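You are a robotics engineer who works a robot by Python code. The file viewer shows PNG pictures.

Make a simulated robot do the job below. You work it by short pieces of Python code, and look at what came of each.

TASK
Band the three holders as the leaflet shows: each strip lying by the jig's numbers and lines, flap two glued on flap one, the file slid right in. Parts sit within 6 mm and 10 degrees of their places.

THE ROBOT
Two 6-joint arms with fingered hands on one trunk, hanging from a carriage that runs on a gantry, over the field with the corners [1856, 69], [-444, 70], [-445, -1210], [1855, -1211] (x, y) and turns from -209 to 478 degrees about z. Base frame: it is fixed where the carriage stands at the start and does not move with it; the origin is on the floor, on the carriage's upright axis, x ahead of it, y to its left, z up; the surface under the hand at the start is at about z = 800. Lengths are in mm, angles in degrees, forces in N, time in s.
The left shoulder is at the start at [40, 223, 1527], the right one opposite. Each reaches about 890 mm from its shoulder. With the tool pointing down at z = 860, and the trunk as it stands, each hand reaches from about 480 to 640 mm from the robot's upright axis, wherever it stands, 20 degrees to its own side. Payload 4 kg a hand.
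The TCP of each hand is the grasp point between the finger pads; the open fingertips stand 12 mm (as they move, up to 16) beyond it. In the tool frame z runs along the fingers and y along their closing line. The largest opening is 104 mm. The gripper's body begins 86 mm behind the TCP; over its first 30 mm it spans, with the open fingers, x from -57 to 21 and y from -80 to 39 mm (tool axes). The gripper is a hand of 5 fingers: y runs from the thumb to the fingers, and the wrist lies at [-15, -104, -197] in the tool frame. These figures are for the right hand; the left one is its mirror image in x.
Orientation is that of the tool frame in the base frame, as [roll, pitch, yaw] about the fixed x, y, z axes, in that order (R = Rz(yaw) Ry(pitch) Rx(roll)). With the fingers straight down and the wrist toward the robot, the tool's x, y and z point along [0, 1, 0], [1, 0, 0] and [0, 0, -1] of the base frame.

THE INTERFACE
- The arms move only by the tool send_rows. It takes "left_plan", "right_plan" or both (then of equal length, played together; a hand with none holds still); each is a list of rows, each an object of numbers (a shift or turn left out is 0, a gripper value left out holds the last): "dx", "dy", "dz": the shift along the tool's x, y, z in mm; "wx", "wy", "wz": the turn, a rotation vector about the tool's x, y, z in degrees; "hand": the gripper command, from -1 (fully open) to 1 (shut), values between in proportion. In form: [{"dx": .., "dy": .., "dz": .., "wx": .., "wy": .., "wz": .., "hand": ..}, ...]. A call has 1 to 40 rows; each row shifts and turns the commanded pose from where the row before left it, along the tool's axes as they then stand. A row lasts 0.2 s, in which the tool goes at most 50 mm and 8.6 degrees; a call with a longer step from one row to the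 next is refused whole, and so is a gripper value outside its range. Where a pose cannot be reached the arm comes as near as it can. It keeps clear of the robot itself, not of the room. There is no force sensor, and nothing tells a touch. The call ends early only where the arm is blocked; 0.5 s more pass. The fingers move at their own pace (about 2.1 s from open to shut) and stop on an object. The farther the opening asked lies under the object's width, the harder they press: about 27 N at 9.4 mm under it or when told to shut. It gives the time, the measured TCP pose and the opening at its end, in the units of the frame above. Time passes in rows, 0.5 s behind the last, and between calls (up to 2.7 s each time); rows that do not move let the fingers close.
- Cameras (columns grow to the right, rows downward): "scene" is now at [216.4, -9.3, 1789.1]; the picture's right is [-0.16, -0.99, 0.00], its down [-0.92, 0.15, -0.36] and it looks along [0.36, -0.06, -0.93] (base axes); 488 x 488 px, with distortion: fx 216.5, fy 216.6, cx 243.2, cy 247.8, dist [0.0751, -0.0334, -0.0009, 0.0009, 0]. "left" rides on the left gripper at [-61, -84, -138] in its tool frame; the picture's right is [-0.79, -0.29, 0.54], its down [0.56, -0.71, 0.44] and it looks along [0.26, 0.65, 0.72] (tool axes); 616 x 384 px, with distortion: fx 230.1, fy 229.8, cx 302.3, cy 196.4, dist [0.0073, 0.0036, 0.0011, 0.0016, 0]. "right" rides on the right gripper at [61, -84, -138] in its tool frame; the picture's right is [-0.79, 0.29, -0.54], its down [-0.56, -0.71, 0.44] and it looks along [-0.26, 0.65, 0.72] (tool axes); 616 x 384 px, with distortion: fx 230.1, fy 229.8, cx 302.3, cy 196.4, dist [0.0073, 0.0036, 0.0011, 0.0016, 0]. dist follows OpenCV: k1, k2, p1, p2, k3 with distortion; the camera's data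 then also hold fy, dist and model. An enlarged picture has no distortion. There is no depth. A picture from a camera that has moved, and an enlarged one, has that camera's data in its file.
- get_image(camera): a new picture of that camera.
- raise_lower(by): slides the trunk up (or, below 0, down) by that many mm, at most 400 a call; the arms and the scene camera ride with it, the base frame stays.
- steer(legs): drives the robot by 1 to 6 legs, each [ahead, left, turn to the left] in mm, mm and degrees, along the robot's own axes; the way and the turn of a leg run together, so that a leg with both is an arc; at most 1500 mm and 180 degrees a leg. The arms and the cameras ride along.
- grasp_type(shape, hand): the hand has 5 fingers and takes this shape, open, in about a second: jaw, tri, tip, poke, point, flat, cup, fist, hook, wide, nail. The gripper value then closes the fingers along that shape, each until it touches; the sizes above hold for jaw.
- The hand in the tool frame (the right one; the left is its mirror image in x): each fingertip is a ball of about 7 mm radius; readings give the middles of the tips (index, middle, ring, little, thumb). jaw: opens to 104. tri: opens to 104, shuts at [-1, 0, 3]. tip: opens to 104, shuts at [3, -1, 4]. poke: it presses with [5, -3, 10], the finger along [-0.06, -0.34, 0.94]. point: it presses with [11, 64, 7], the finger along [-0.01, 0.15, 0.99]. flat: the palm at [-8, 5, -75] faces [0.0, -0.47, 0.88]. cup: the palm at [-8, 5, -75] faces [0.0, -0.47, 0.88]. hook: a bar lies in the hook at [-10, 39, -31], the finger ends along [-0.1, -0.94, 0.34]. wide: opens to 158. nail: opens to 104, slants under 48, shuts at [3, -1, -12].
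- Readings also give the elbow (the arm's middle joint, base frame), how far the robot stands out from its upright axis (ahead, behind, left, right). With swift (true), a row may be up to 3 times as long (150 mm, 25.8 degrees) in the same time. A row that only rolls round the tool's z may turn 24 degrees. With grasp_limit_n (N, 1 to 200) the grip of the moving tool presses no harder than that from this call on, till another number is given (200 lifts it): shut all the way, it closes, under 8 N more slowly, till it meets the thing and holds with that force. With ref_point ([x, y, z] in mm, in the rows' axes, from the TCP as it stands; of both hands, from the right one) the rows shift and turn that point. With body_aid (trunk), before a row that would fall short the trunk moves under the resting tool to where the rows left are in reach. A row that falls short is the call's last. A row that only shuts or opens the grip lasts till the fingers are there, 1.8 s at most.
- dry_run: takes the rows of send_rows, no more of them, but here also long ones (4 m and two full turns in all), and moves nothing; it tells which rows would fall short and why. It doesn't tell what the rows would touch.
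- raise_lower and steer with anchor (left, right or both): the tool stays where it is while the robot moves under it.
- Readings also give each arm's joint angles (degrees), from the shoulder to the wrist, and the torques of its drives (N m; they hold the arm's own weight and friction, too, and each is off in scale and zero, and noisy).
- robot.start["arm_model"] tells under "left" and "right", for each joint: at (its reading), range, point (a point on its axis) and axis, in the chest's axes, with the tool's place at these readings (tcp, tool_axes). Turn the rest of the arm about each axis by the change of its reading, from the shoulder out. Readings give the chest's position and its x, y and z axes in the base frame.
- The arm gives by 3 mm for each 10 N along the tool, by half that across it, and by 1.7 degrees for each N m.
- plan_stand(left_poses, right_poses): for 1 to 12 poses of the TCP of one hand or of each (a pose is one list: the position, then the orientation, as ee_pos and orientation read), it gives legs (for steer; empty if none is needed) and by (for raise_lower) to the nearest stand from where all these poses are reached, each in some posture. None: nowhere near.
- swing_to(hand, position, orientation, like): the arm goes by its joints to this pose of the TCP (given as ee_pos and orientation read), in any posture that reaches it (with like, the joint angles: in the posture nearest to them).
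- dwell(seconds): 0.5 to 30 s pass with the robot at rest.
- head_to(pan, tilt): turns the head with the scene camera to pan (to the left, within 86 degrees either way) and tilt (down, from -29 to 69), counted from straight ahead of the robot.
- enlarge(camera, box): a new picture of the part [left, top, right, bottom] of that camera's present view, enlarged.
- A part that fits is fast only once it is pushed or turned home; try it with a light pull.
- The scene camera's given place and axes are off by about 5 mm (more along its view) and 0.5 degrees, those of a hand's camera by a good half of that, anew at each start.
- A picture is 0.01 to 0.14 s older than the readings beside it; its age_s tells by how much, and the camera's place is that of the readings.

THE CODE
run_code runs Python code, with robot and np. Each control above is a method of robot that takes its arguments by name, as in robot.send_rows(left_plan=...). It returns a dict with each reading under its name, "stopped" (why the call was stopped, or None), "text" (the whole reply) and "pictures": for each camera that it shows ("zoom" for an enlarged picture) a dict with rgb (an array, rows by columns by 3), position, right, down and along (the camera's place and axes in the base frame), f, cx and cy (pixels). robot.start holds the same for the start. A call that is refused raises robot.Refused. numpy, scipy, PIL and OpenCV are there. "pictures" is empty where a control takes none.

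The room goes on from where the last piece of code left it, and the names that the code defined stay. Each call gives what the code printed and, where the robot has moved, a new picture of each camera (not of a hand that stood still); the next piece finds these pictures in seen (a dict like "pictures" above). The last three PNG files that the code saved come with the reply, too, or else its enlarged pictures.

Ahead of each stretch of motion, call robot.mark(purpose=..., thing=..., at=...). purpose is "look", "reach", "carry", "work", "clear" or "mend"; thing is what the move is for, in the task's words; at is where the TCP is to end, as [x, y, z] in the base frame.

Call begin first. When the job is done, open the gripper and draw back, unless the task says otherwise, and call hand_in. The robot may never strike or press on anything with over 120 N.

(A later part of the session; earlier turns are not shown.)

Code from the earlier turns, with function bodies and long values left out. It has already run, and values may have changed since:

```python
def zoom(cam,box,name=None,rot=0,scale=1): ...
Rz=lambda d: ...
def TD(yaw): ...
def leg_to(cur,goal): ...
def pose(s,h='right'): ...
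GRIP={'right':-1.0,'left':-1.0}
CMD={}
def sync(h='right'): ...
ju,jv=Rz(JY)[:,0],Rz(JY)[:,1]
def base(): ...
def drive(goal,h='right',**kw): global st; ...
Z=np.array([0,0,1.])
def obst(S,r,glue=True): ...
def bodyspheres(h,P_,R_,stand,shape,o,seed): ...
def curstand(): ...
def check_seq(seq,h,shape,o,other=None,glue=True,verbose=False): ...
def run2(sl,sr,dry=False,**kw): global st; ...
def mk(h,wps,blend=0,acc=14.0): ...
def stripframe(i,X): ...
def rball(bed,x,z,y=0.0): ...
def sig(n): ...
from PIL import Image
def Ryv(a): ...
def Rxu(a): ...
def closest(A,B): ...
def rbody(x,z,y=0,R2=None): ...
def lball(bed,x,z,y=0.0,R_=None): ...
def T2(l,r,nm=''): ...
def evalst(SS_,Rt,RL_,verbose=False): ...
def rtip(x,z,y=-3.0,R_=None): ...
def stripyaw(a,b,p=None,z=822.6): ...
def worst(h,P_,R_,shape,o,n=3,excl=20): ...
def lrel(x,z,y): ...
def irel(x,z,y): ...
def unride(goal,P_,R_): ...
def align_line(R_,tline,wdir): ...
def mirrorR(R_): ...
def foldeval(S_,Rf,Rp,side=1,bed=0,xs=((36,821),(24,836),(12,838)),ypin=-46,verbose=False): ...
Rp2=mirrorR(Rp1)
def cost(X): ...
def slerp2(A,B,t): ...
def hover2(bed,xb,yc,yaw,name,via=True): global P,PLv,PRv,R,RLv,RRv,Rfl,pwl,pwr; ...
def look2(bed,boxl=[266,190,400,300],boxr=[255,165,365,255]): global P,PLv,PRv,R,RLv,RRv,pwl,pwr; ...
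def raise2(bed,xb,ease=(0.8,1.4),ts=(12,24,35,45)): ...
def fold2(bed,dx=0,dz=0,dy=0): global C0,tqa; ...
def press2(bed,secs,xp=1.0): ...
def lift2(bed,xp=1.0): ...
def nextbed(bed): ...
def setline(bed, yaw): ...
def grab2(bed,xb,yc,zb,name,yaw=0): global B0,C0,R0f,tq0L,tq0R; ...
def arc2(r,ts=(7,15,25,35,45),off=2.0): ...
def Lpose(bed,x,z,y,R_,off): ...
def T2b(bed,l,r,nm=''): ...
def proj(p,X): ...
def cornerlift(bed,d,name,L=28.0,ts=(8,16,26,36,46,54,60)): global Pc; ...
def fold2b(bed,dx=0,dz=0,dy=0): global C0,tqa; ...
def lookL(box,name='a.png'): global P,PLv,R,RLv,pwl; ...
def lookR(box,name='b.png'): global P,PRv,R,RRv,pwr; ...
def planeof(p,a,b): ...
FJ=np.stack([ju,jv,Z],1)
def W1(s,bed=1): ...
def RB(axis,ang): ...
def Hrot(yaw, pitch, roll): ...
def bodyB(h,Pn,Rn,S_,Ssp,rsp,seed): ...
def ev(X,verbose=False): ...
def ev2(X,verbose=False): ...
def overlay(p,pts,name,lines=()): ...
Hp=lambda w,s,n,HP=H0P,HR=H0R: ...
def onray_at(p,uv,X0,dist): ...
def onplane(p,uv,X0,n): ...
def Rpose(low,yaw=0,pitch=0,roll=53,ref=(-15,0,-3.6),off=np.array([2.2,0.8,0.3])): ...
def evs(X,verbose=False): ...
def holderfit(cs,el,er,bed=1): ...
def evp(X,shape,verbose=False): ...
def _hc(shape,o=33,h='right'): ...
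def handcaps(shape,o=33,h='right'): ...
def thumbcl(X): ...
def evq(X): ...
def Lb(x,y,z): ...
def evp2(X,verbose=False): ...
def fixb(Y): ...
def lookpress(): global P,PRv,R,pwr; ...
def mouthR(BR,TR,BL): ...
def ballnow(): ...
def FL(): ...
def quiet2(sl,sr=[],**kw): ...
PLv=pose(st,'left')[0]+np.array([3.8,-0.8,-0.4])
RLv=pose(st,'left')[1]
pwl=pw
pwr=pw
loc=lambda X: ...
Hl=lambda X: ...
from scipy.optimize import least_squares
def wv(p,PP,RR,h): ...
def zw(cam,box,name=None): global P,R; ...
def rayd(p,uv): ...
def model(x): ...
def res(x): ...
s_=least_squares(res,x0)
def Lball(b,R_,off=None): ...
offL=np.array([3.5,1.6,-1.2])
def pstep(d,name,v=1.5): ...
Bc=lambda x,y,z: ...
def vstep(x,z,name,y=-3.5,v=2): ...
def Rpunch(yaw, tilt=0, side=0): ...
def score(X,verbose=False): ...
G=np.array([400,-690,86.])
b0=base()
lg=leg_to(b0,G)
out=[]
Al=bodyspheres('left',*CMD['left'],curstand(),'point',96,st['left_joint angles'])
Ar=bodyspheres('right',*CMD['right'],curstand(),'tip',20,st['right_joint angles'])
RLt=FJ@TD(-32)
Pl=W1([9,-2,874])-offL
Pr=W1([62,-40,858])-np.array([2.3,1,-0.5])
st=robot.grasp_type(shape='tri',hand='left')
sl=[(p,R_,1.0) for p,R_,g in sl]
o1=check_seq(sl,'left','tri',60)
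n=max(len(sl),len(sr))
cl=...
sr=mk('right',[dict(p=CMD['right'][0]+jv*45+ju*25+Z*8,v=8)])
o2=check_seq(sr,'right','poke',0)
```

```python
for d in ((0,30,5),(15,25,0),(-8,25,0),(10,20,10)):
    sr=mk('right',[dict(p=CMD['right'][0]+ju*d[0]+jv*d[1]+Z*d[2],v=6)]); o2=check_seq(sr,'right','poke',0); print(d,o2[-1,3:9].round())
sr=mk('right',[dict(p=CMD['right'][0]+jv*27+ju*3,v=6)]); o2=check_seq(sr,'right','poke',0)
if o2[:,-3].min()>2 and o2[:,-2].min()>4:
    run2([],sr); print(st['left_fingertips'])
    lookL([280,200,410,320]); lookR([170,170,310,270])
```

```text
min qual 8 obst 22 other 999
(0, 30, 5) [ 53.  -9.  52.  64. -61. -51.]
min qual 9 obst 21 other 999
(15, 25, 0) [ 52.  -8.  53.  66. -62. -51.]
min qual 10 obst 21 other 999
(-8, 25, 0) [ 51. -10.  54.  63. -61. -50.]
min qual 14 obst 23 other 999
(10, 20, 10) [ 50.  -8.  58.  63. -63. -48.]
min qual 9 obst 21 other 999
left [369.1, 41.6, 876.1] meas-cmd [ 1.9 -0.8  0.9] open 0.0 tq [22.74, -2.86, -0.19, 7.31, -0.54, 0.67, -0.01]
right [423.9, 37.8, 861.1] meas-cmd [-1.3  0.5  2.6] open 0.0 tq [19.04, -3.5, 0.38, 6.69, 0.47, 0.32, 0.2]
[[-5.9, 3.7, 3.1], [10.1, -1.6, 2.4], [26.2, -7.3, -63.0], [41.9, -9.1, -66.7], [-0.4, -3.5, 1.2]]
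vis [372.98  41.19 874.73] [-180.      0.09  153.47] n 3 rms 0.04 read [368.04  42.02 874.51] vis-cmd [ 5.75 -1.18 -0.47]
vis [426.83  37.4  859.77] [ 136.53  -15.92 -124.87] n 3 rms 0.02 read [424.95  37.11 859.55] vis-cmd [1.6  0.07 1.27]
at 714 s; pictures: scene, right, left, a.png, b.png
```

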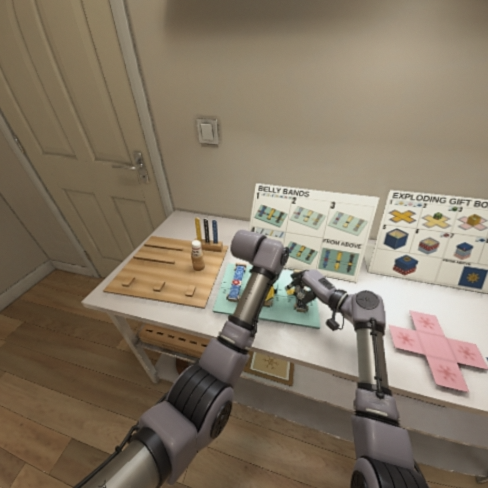

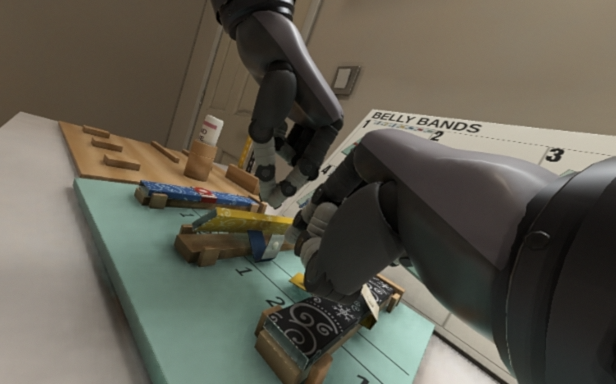

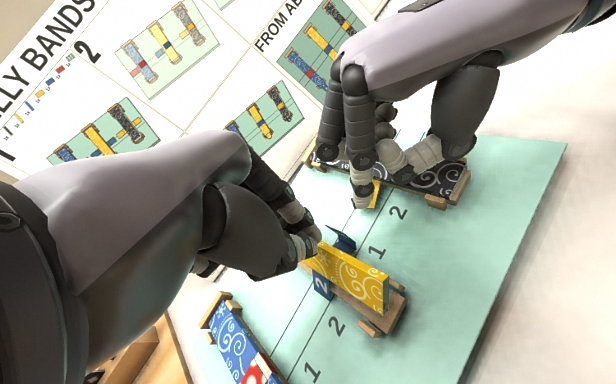

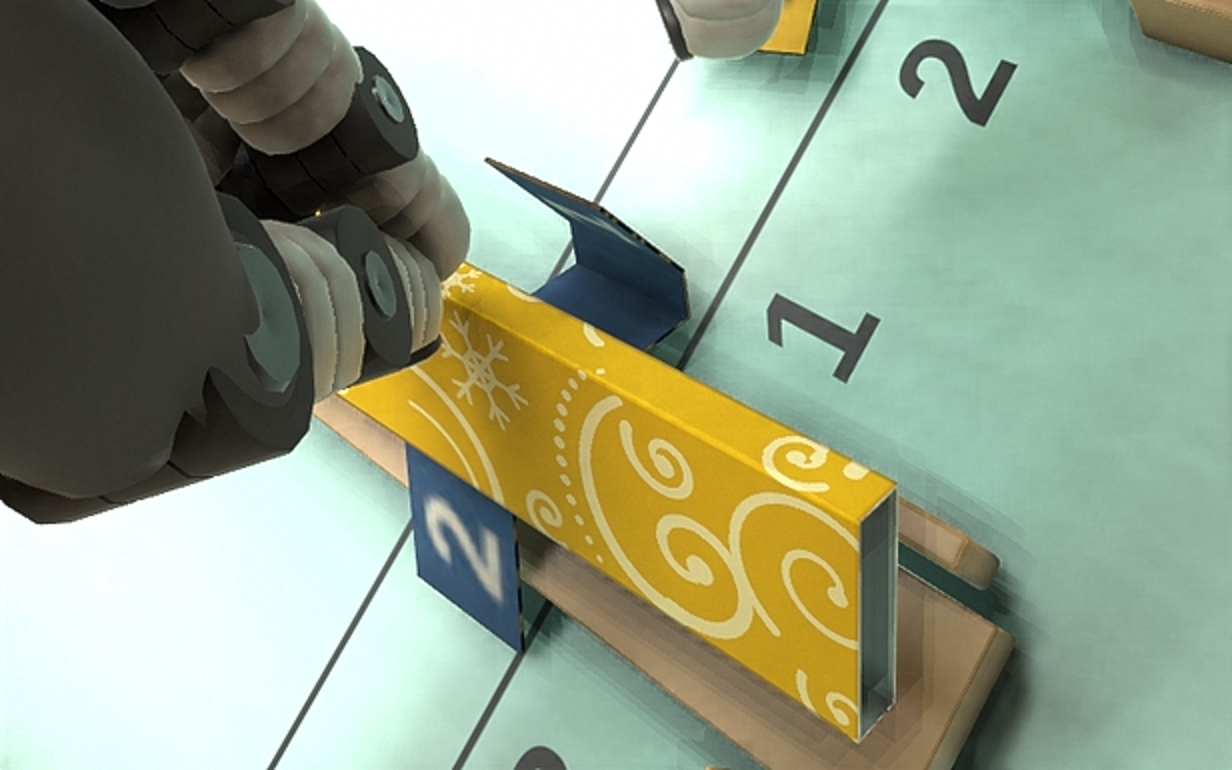

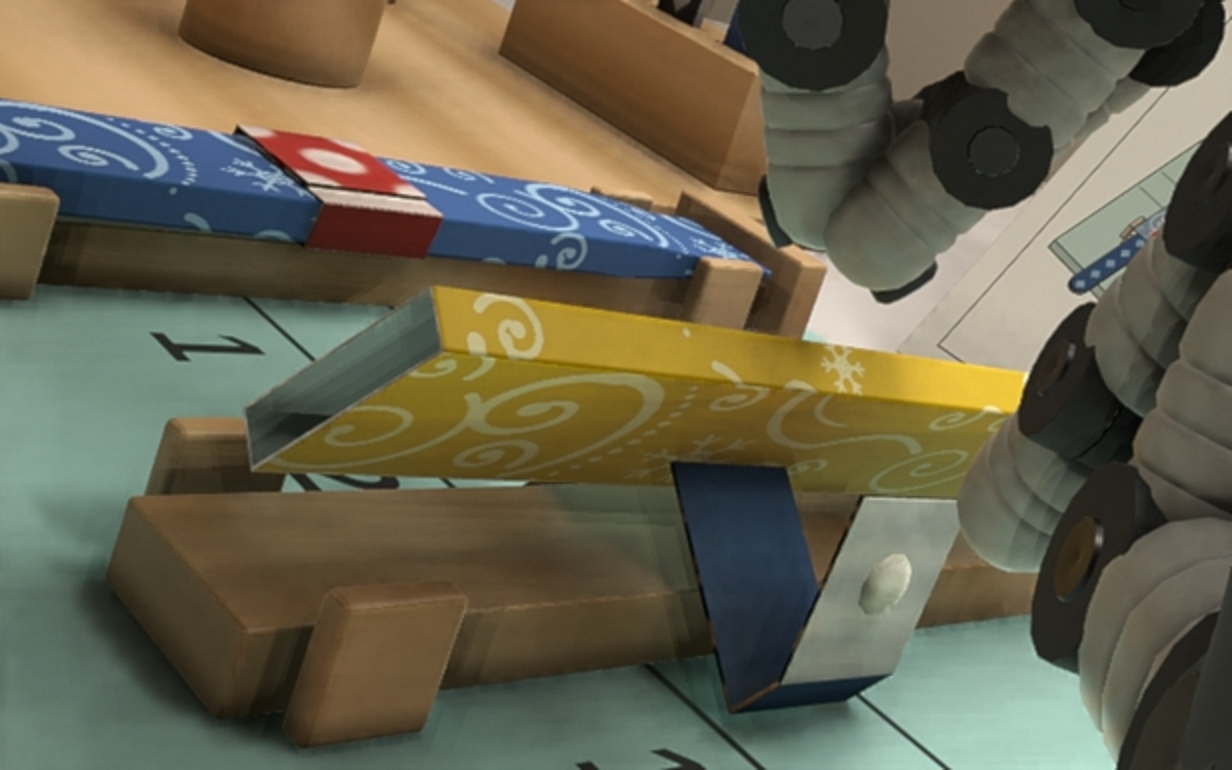

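```python
OBP=[(pwl,(862,520),'TR'),(pwl,(897,485),'BR'),(pwl,(860,743),'TL'),(pwl,(895,706),'BL'),(pwr,(435,286),'TR'),(pwr,(442,349),'BR'),(pwr,(252,471),'BL'),(pwr,(244,409),'TL'),
     (pwl,(523,652),'Ef'),(pwl,(417,574),'Er'),(pwr,(862,496),'Tf'),(pwr,(672,461),'A1f'),(pwr,(788,466),'A1r'),(pwr,(731,712),'Af'),(pwr,(780,683),'Bf'),(pwr,(892,674),'Br'),(pwl,(597,204),'Tf'),(pwl,(486,159),'Tr'),(pwl,(690,315),'Af'),(pwl,(685,270),'Bf')]
OBL=[(pwl,(515,515),'B1f','Ef'),(pwl,(406,440),'B1r','Er'),(pwl,(406,440),'TL','TL2'),(pwl,(445,288),'TR','TR2'),(pwr,(1020,371),'TR','TR2')]
s2_=least_squares(res,s_.x.copy()); print(s2_.x.round(1),'rms',np.sqrt(np.mean(s2_.fun**2)).round(2))
m_=model(s2_.x); cor=stripframe(1,m_['TR']+(m_['TR2']-m_['TR'])*61.5/120); print('corner',cor.round(1))
for k in ('A1f','Af','Ar','B1f','Ef','Er','Tf'): print(k,stripframe(1,m_[k]).round(1))
T=np.array(st['left_fingertips']); print([stripframe(1,PLv+RLv@T[k]).round(1) for k in (0,1,4)])
```

```text
[  8.8 -60.8 846.6   2.9  -4.8  48.4  -7.3  51.1   0.2  92.5  39.3   1.7   3.8] rms 0.22
corner [ 13.    1.9 855. ]
A1f [  4.1 -10.7 834.6]
Af [ 27.4 -11.2 814.2]
Ar [ 26.4   9.7 812.4]
B1f [ -4.8 -11.3 832.4]
Ef [-23.4 -13.8 813.9]
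Er [-24.5   7.1 812.2]
Tf [ 32.6  -8.4 844.9]
[array([ 17.9,  -5. , 871.6]), array([  1.6,  -1. , 872.3]), array([  9.5,  -8.2, 873.5])]
at 714 s; pictures: none, as the robot has not moved
```

```python
Pk=CMD['left'][0]+jv*5.5-ju*1.0
def kstep(dx,dz,name=None,v=2,dy=0):
    quiet2(mk('left',[dict(p=Pk+ju*dx+jv*dy-Z*dz,v=v)]))
    T=np.array(st['left_fingertips']); Pm,Rm=pose(st,'left')
    print((dx,dz),'F',FL(),'balls',[stripframe(1,Pm+np.array([3.7,0,0])+Rm@T[k]).round(1).tolist() for k in (0,1,4)],'rel',T[[0,1,4]].tolist())
    if name: zoom('right',[180,185,300,262],name,scale=1.5)
kstep(0,9.5,v=3.5); tqa=list(st['left_joint torques'])
kstep(0,17,'a.png')
if FL()[2]<-3: kstep(0.5,21,'b.png')
```

```text
(0, 9.5) F [-1.9  1.2  0.5] balls [[15.1, 2.3, 862.8], [-1.2, 6.3, 863.5], [6.6, -0.9, 864.7]] rel [[-5.9, 3.7, 3.1], [10.1, -1.6, 2.4], [-0.4, -3.5, 1.2]]
(0, 17) F [-2.3 -0.1 -7.7] balls [[18.3, 3.8, 859.9], [1.9, 7.8, 860.4], [9.8, 0.6, 861.7]] rel [[-5.9, 3.7, 3.1], [10.1, -1.6, 2.4], [-0.4, -3.5, 1.2]]
(0.5, 21) F [ -3.9  -0.5 -13.7] balls [[16.6, 4.9, 857.8], [1.0, 9.7, 858.9], [7.4, 3.4, 859.9]] rel [[-5.6, 2.6, 3.7], [10.1, -1.6, 2.4], [1.4, -3.5, 1.4]]
at 718 s; pictures: scene, left, a.png, b.png
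```

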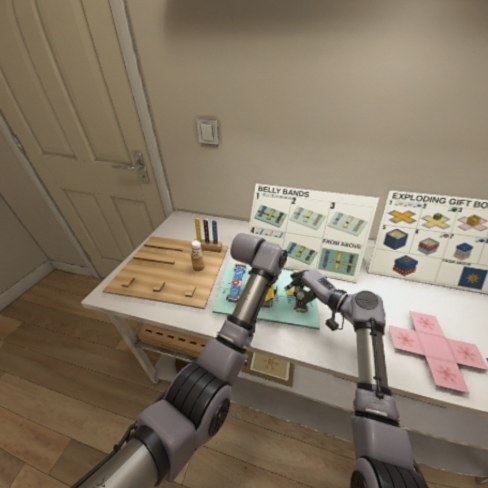

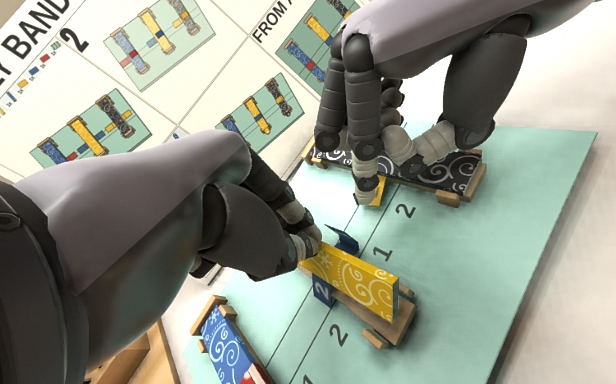

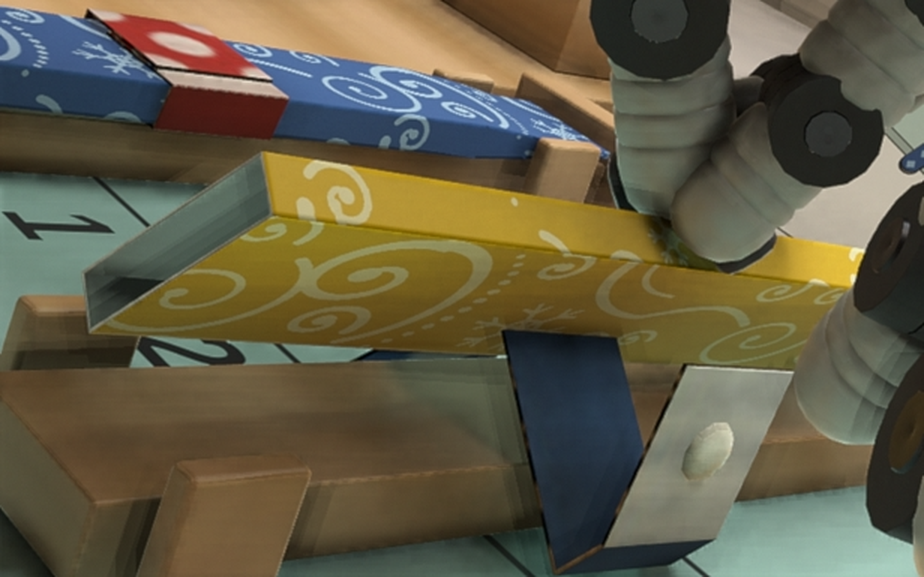

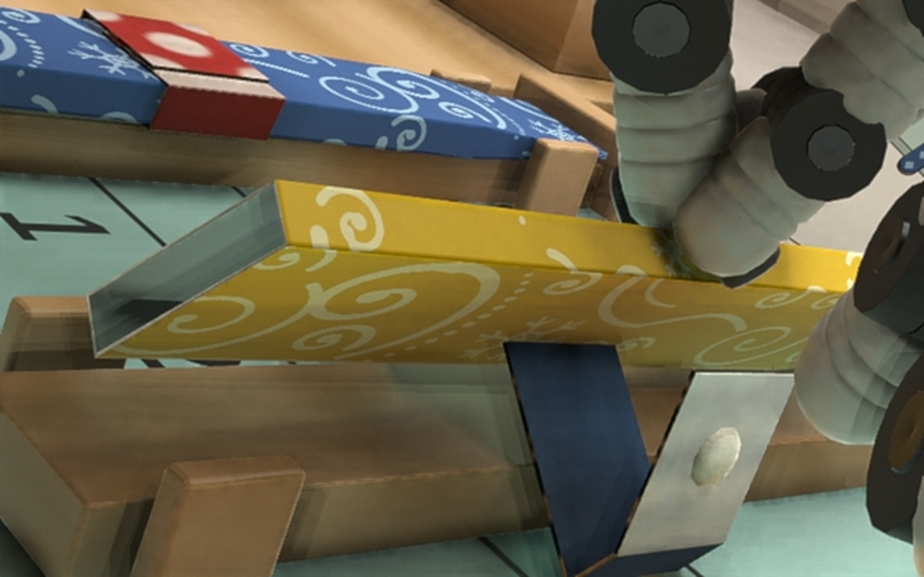

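```python
kstep(2,26,'a.png',dy=-2)
if FL()[2]<-17: kstep(3.2,31,'b.png',dy=-4)
```

```text
(2, 26) F [ -1.2  -0.4 -18.6] balls [[18.0, 1.8, 857.0], [2.0, 7.7, 858.3], [9.2, 2.6, 859.9]] rel [[-6.6, 1.9, 3.7], [10.1, -1.6, 2.4], [1.3, -2.1, 0.8]]
(3.2, 31) F [  0.3   1.4 -26.7] balls [[17.5, 1.4, 857.4], [2.5, 7.3, 858.0], [9.7, 2.2, 859.6]] rel [[-5.8, 1.3, 3.0], [10.1, -1.6, 2.4], [1.3, -2.1, 0.8]]
at 720 s; pictures: scene, a.png, b.png
```

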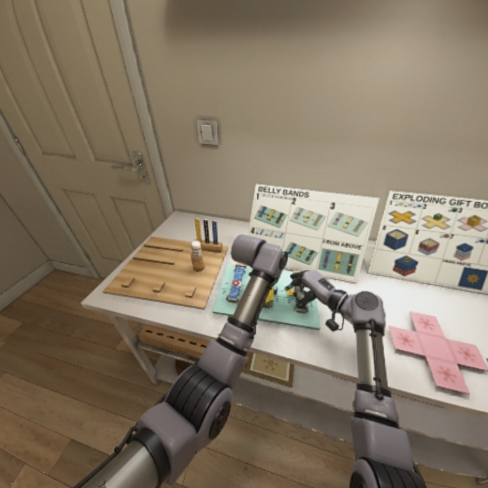

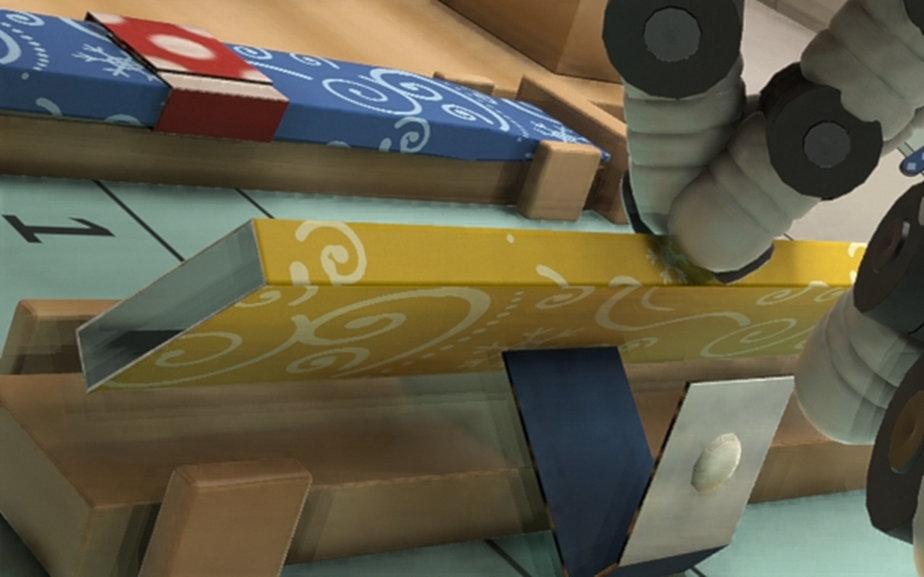

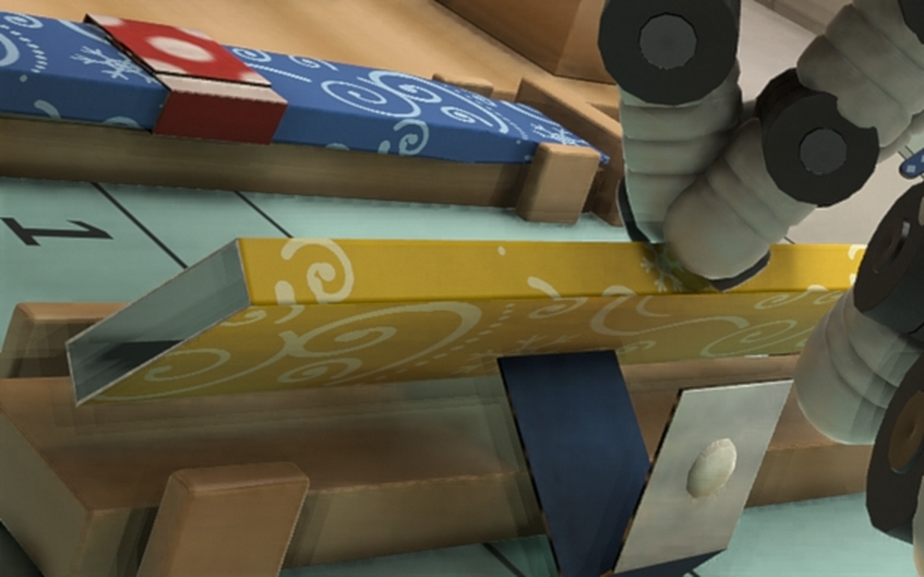

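```python
kstep(4,36,'a.png',dy=-5.3)
if FL()[2]<-30: kstep(4.8,41,'b.png',dy=-6.5)
```

```text
(4, 36) F [  3.    3.4 -36. ] balls [[17.4, 2.6, 858.3], [2.4, 8.6, 858.9], [9.6, 3.4, 860.4]] rel [[-5.8, 1.3, 3.0], [10.1, -1.6, 2.4], [1.3, -2.1, 0.8]]
(4.8, 41) F [  5.    4.9 -43.6] balls [[18.9, 2.3, 857.5], [3.9, 8.2, 858.1], [11.1, 3.1, 859.6]] rel [[-5.8, 1.3, 3.0], [10.1, -1.6, 2.4], [1.3, -2.1, 0.8]]
at 723 s; pictures: scene, a.png, b.png
```

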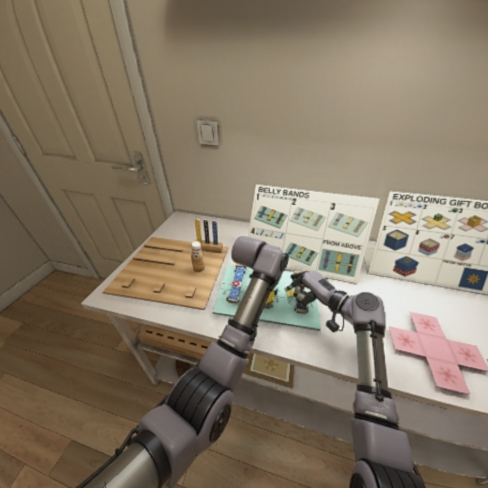

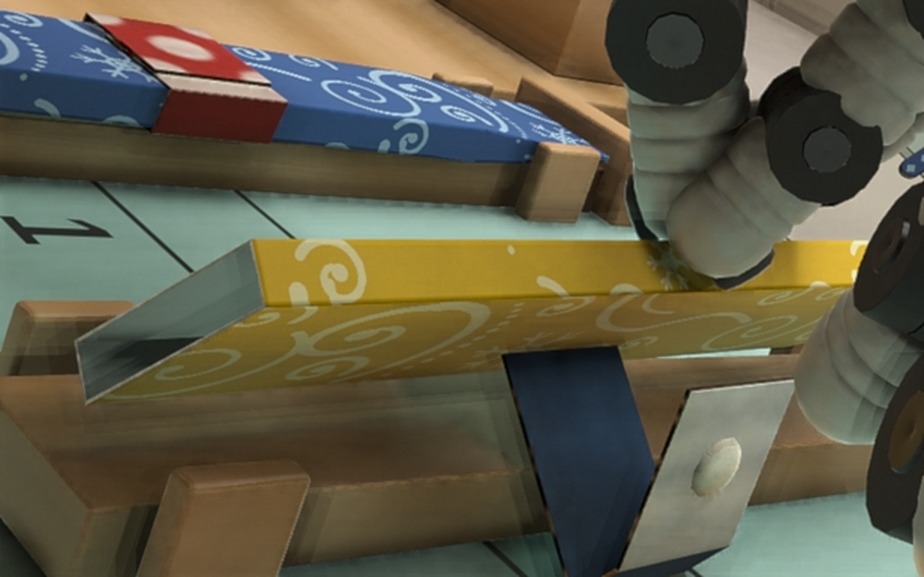

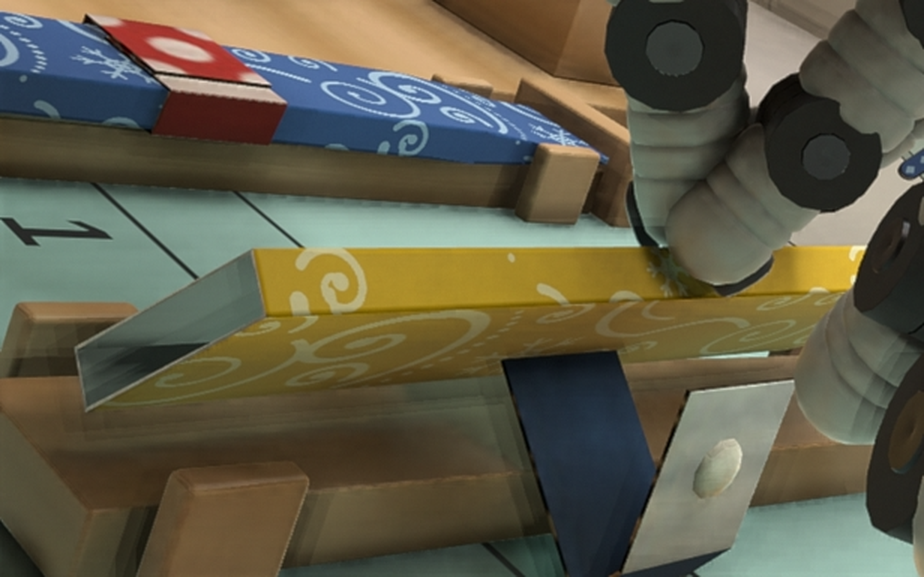

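```python
pa=zoom('right',[180,185,300,275],'a.png',scale=2)
la=zoom('left',[300,230,410,325],'tmp.png',scale=2)
st=robot.dwell(seconds=15); print(FL())
pb=zoom('right',[180,185,300,275],'b.png',scale=2)
lb=zoom('left',[300,230,410,325],'tmp.png',scale=2)
import cv2
def gry(p): return cv2.GaussianBlur(cv2.cvtColor(np.array(p['rgb']),cv2.COLOR_RGB2GRAY),(0,0),1.0)
ga,gb=gry(pa),gry(pb)
Image.fromarray(np.stack([ga,gb,gb],2)).resize((1232,768),Image.BICUBIC).save('c.png')
```

```text
[ 1.8  0.4 -8.1]
at 738 s; pictures: scene, right, b.png, tmp.png, c.png
```

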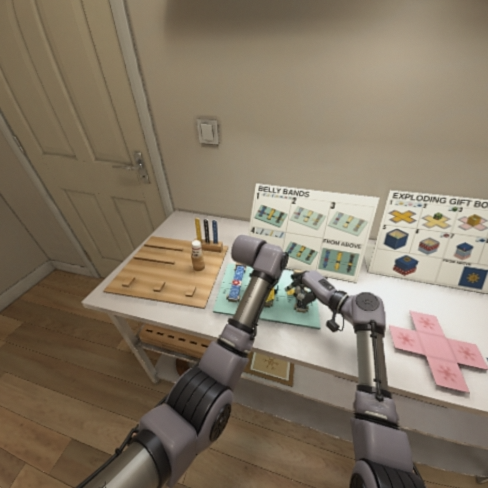

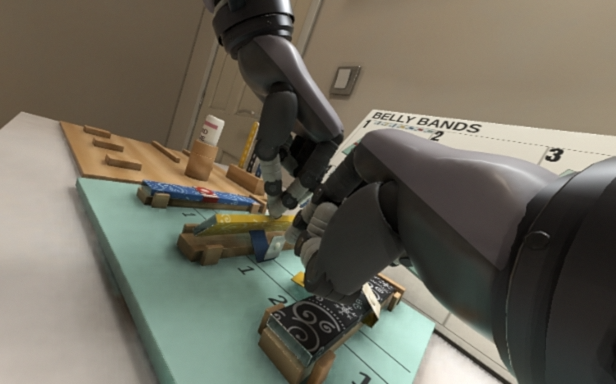

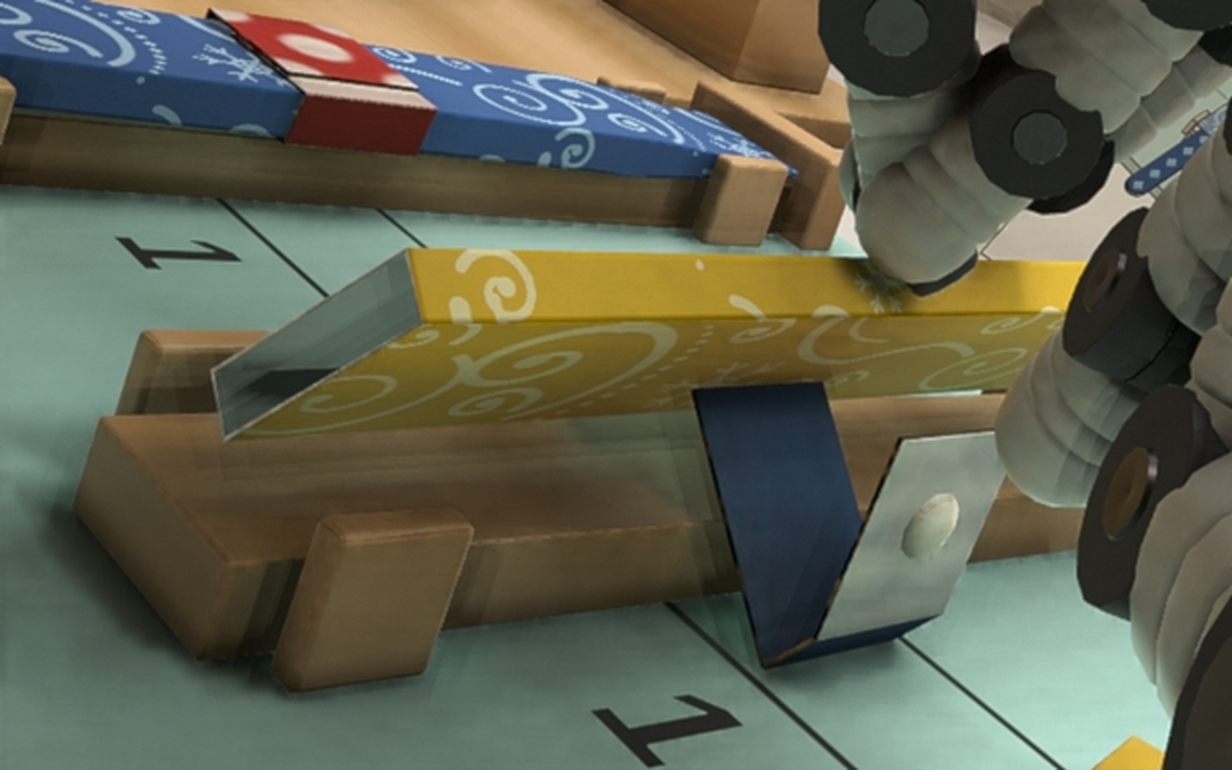

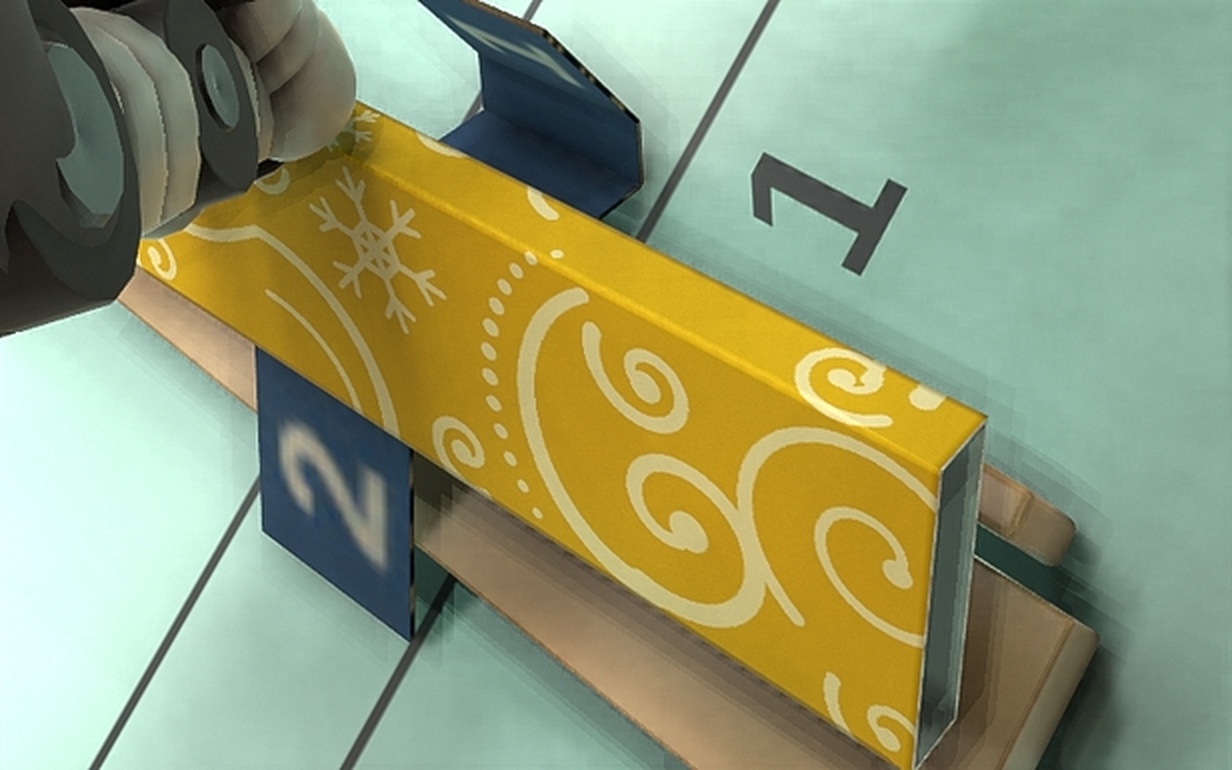

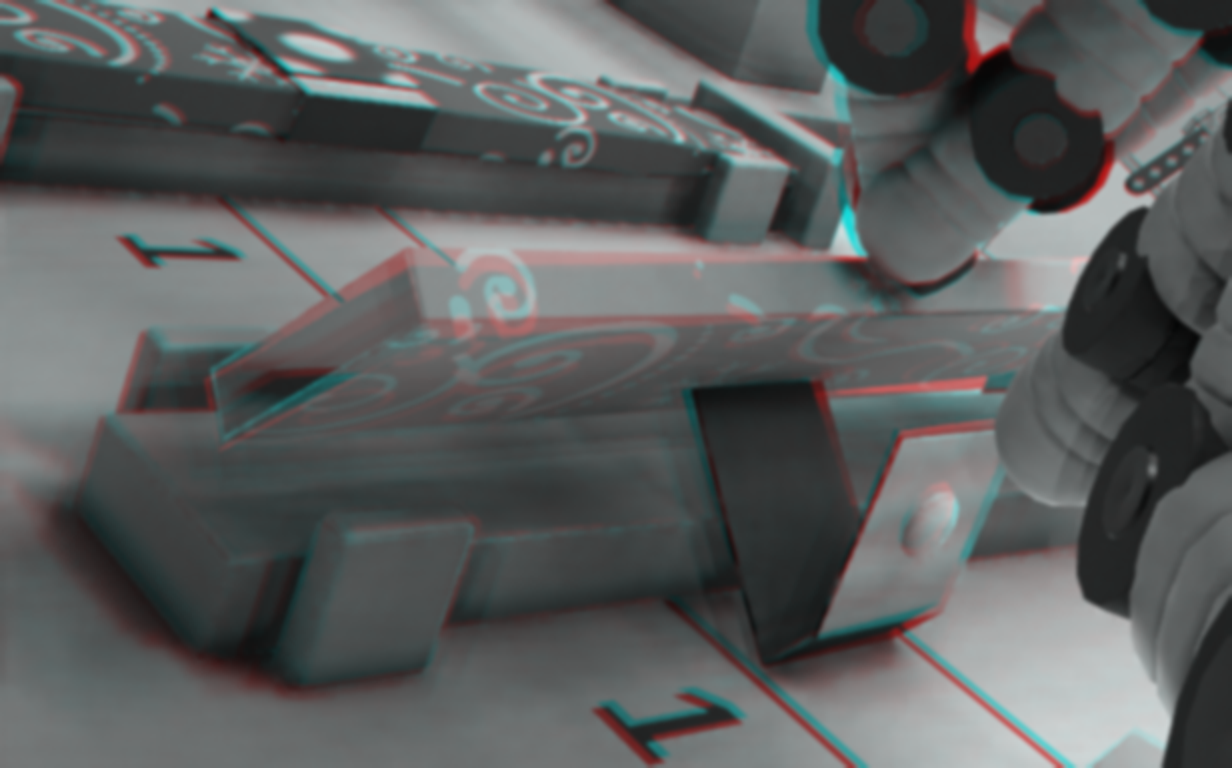

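```python
print(st['text']); print(CMD['left'][0],pose(st,'left')[0])
```

```text
clock: 738.3
left_ee_pos: [371.0, 48.2, 862.0]
left_orientation: [177.9, -0.5, 153.3]
left_opening: 0.0
left_shape: tri
left_fingertips: [[-4.2, 0.7, 2.8], [9.9, -0.8, 1.4], [27.1, -4.9, -63.7], [42.9, -8.3, -68.8], [0.9, 0.6, -0.5]]
left_joint angles: [56.4, -14.6, 0.0, 59.5, -0.6, -78.4, -12.7]
left_joint torques: [17.23, -2.96, 0.31, 4.24, -0.14, 0.03, -0.03]
left_elbow: [297.7, -344.1, 951.2]
right_ee_pos: [425.1, 35.5, 858.7]
right_orientation: [136.4, -15.9, -124.8]
right_opening: 0.0
right_shape: poke
right_fingertips: [[5.0, -0.9, 2.9], [-9.5, -4.2, -46.5], [-26.1, -6.8, -55.2], [-42.1, -10.1, -61.5], [5.3, -3.2, -40.9]]
right_joint angles: [51.1, -8.8, 0.0, 54.8, 64.4, -62.1, -50.2]
right_joint torques: [19.45, -3.4, 0.3, 6.31, 0.55, 0.32, 0.15]
right_elbow: [604.5, -379.7, 921.1]
trunk travel left (down, up): [-366.0, 434.0]
robot x, y, heading: [407.9, -690.8, 85.2]
stands out: [778.0, 94.0, 291.0, 286.0]
chest position: [406.7, -688.0, 1113.0]
chest axes: [[0.0825, 0.9966, 0.0006], [-0.9966, 0.0825, 0.0003], [0.0002, -0.0006, 1.0]]
head pan, tilt: [20.0, 40.0]
[371.12  41.74 834.2 ] [371.   48.2 862. ]
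at 738 s; pictures: none, as the robot has not moved
```

```python
st=robot.send_rows(left_plan=[dict(dz=0.0)]*2); print(FL(),st['left_ee_pos'],st['stopped'])
```

```text
[ 1.9  0.3 -8.2] [370.9, 48.2, 862.0] None
at 739 s; pictures: scene
```

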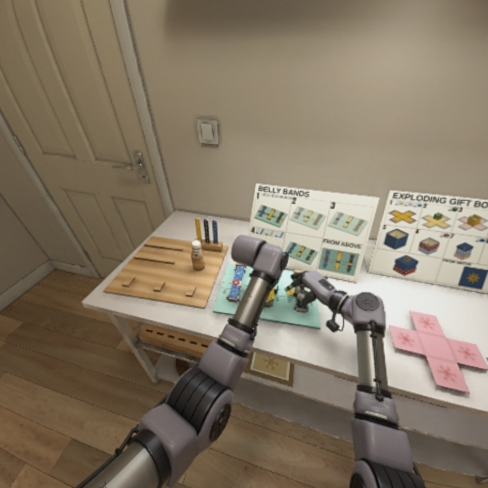

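```python
sync('left'); Pk=CMD['left'][0].copy(); Rk=CMD['left'][1].copy()
def kstep(dx,dz,name=None,v=2,dy=0,R_=None):
    quiet2(mk('left',[dict(p=Pk+ju*dx+jv*dy-Z*dz,v=v,R=CMD['left'][1] if R_ is None else R_,w=0.7)]))
    T=np.array(st['left_fingertips']); Pm,Rm=pose(st,'left')
    print((dx,dz),'F',FL(),'balls',[stripframe(1,Pm+np.array([3.7,0,0])+Rm@T[k]).round(1).tolist() for k in (0,1,4)],'rel',T[[0,1,4]].tolist())
    if name: zoom('right',[180,185,300,275],name,scale=1.5)
kstep(1,8,'a.png',dy=-2.5,R_=RLt)
if FL()[2]<-15: kstep(2,16,'b.png',dy=-4.5)
if FL()[2]<-27: kstep(2.6,22,'c.png',dy=-6)
```

```text
(1, 8) F [  4.3   0.4 -18.8] balls [[16.4, 1.6, 860.1], [3.7, 7.8, 861.5], [12.0, 4.2, 863.4]] rel [[-4.2, 0.7, 2.8], [9.9, -0.8, 1.4], [0.9, 0.6, -0.5]]
(2, 16) F [  6.5   0.7 -31.5] balls [[17.0, -0.7, 858.1], [4.9, 7.6, 859.1], [13.3, 4.0, 861.0]] rel [[-4.7, -1.4, 2.4], [9.9, -0.8, 1.4], [0.9, 0.6, -0.5]]
STOPPED stopped in row 4 (left hand): the arm was blocked; the commanded pose is now the measured one
(2.6, 22) F [ 0.6  0.3 -5.1] balls [[19.7, -3.7, 859.4], [7.2, 5.0, 860.7], [16.0, 2.3, 861.8]] rel [[-5.3, -1.5, 2.5], [9.9, -0.8, 1.4], [1.0, 1.6, 0.2]]
at 744 s; pictures: scene, a.png, b.png, c.png
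```

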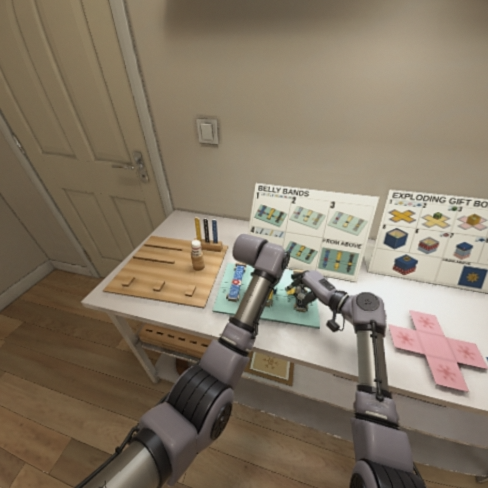

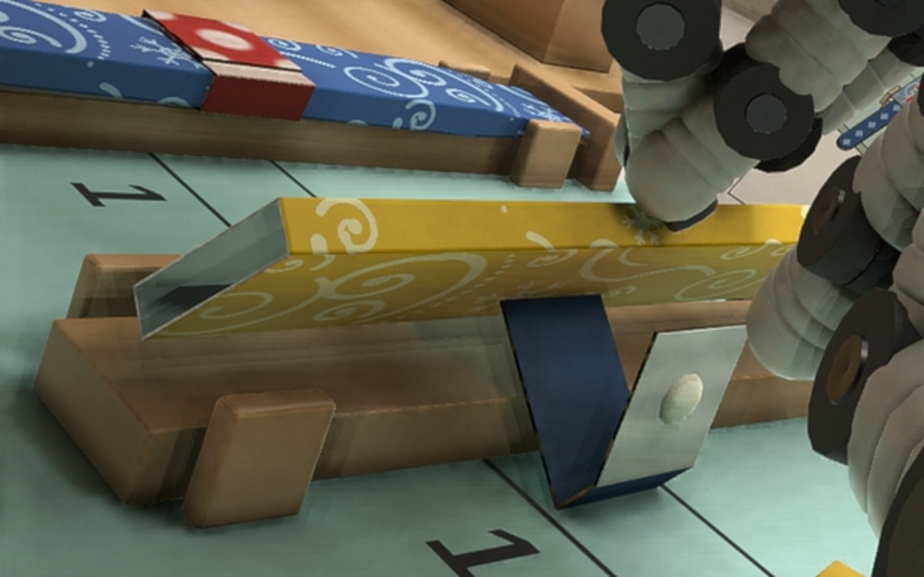

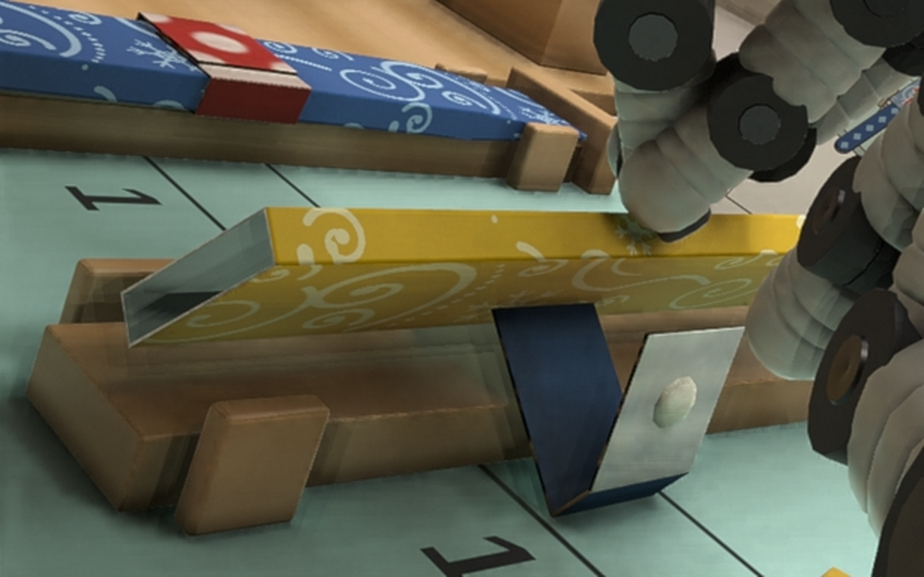

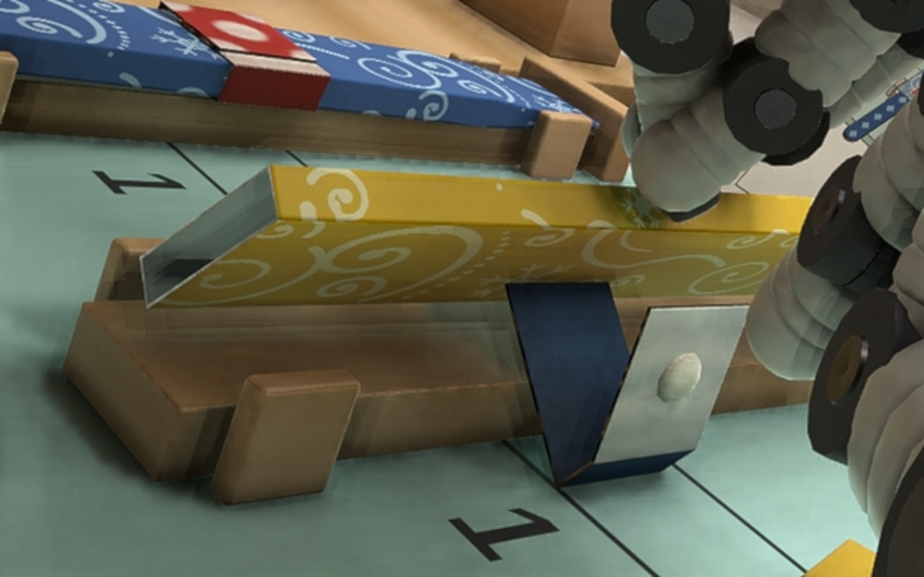

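```python
Pk=CMD['left'][0].copy()
kstep(-0.5,9,dy=-1.5,R_=RLt)
kstep(0,17,dy=-3)
def snap():
    o=[]
    for cam,box in (('left',[305,255,365,315]),('right',[235,205,295,265])):
        ims=[np.array(zoom(cam,box)['rgb'],float) for i in range(3)]; o.append(np.mean(ims,0).astype(np.uint8))
    return o
if not st['stopped'] and FL()[2]<-24:
    quiet2([(CMD['left'][0],CMD['left'][1],1.0)]*10); f0=FL(); s0_=snap(); t0_=st['clock']
    for i in range(7):
        quiet2([(CMD['left'][0],CMD['left'][1],1.0)]*40); print(st['clock'],FL(),st['left_ee_pos'])
        if st['stopped']: break
    s1_=snap()
    Image.fromarray(np.hstack([s0_[0],s1_[0]])).resize((1540,int(1540*s0_[0].shape[0]/s0_[0].shape[1]/2)),Image.BICUBIC).save('a.png')
    Image.fromarray(np.hstack([s0_[1],s1_[1]])).resize((1540,int(1540*s0_[1].shape[0]/s0_[1].shape[1]/2)),Image.BICUBIC).save('b.png'); print(s0_[0].shape)
```

```text
(-0.5, 9) F [  1.2   1.5 -16.2] balls [[18.9, -2.1, 859.4], [6.3, 6.5, 860.6], [15.2, 3.9, 861.7]] rel [[-5.3, -1.5, 2.5], [9.9, -0.8, 1.4], [1.0, 1.6, 0.2]]
(0, 17) F [  0.8  -3.1 -29.9] balls [[20.4, 2.5, 859.6], [7.2, 10.1, 860.2], [17.9, 8.3, 862.6]] rel [[-5.3, -0.3, 1.8], [9.9, -0.8, 1.4], [-0.1, 3.4, -1.0]]
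758.5 [  0.1  -1.5 -28.4] [373.9, 51.4, 860.8]
766.6 [  0.8  -1.4 -27.5] [373.8, 50.0, 860.5]
774.7 [  0.9  -0.8 -26.9] [373.4, 49.8, 858.4]
STOPPED stopped in row 3 (left hand): the arm was blocked; the commanded pose is now the measured one
775.7 [ 0.7 -0.6 -6.1] [374.0, 48.2, 861.3]
(385, 616, 3)
at 776 s; pictures: scene, a.png, b.png
```

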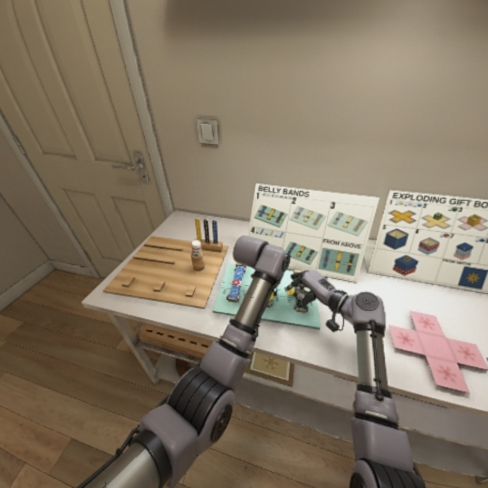

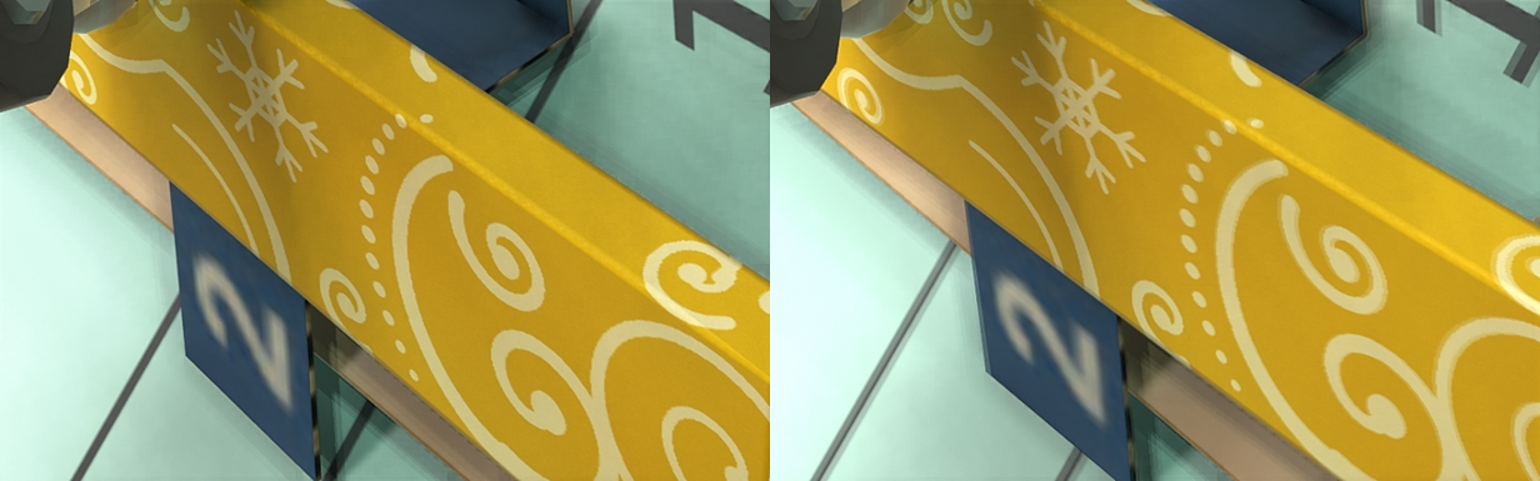

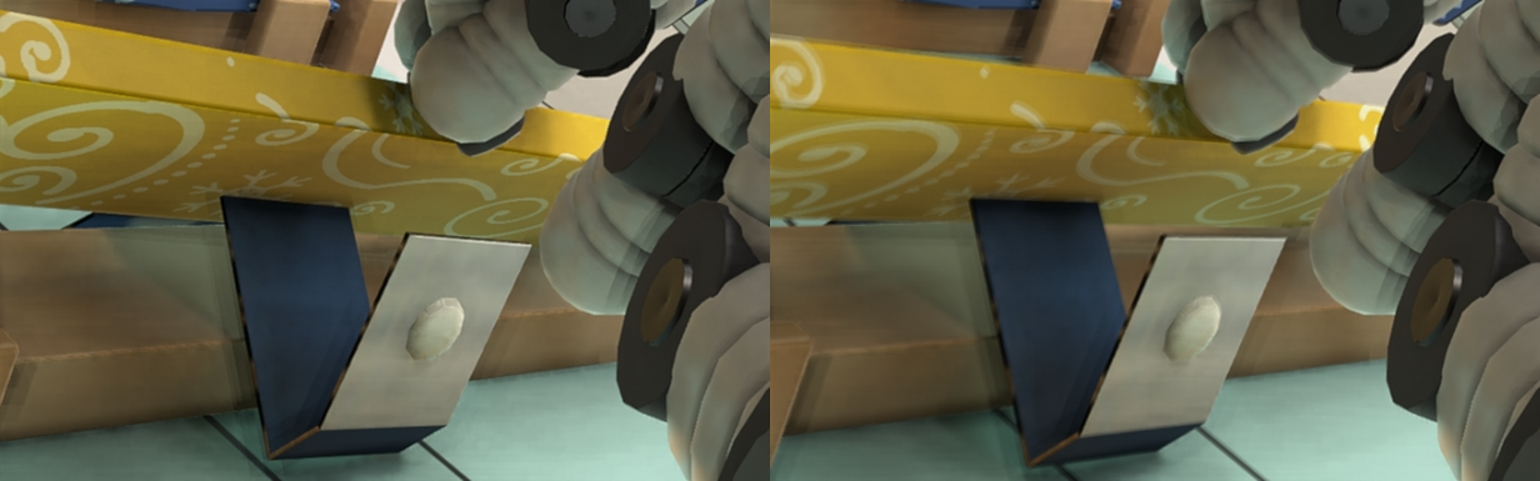

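```python
now=[np.array(zoom('right',[235,205,295,265])['rgb']) for i in range(4)]; now=np.mean(now,0).astype(np.uint8)
def prep(im):
    g=im[...,2].astype(np.float32); g=cv2.GaussianBlur(g,(0,0),1.2); return (g-cv2.GaussianBlur(g,(0,0),9))
A0=prep(s0_[1]); A1=prep(now)
mask=np.zeros(A0.shape,np.uint8); cv2.fillPoly(mask,[np.array([[5,70],[330,115],[440,140],[425,183],[290,162],[170,148],[5,135]])],255)
k=616/770
src=np.float32([[228,62],[268,105],[120,140],[500,215],[375,205]])*k; dst=np.float32([[213,72],[253,112],[105,152],[478,205],[355,203]])*k
H,_=cv2.estimateAffine2D(src[1:],dst[1:],method=cv2.LMEDS); H=np.vstack([H,[0,0,1]]).astype(np.float32)
Hi=np.linalg.inv(H).astype(np.float32)
cc,Hi=cv2.findTransformECC(A1,A0,Hi,cv2.MOTION_HOMOGRAPHY,(3,300,1e-7),mask,1); print(cc)
W=cv2.warpPerspective(now,Hi,(616,385),flags=cv2.INTER_CUBIC)
crop=lambda im: cv2.resize(im[110:200,130:340],None,fx=5,fy=5,interpolation=cv2.INTER_CUBIC)
en=lambda im: np.clip((im[...,2].astype(float)-25)*4,0,255).astype(np.uint8)
Image.fromarray(np.vstack([crop(s0_[1]),crop(W)])).save('a.png')
# height of the strip's root line in both
for im in (s0_[1],W):
    r=im[...,0].astype(float); o=[]
    for x in (190,210,230,250,270):
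        c=r[148:178,x-4:x+5].mean(1); g=-np.gradient(c); i=g.argmax(); j=np.arange(max(i-3,0),min(i+4,len(g))); o.append(148+(g[j]*j).sum()/g[j].sum())
    print(np.round(o,2))
```

```text
0.994429773230633
[156.98 159.03 160.84 162.86 164.93]
[156.27 158.39 160.31 162.24 164.58]
at 776 s; pictures: a.png
```

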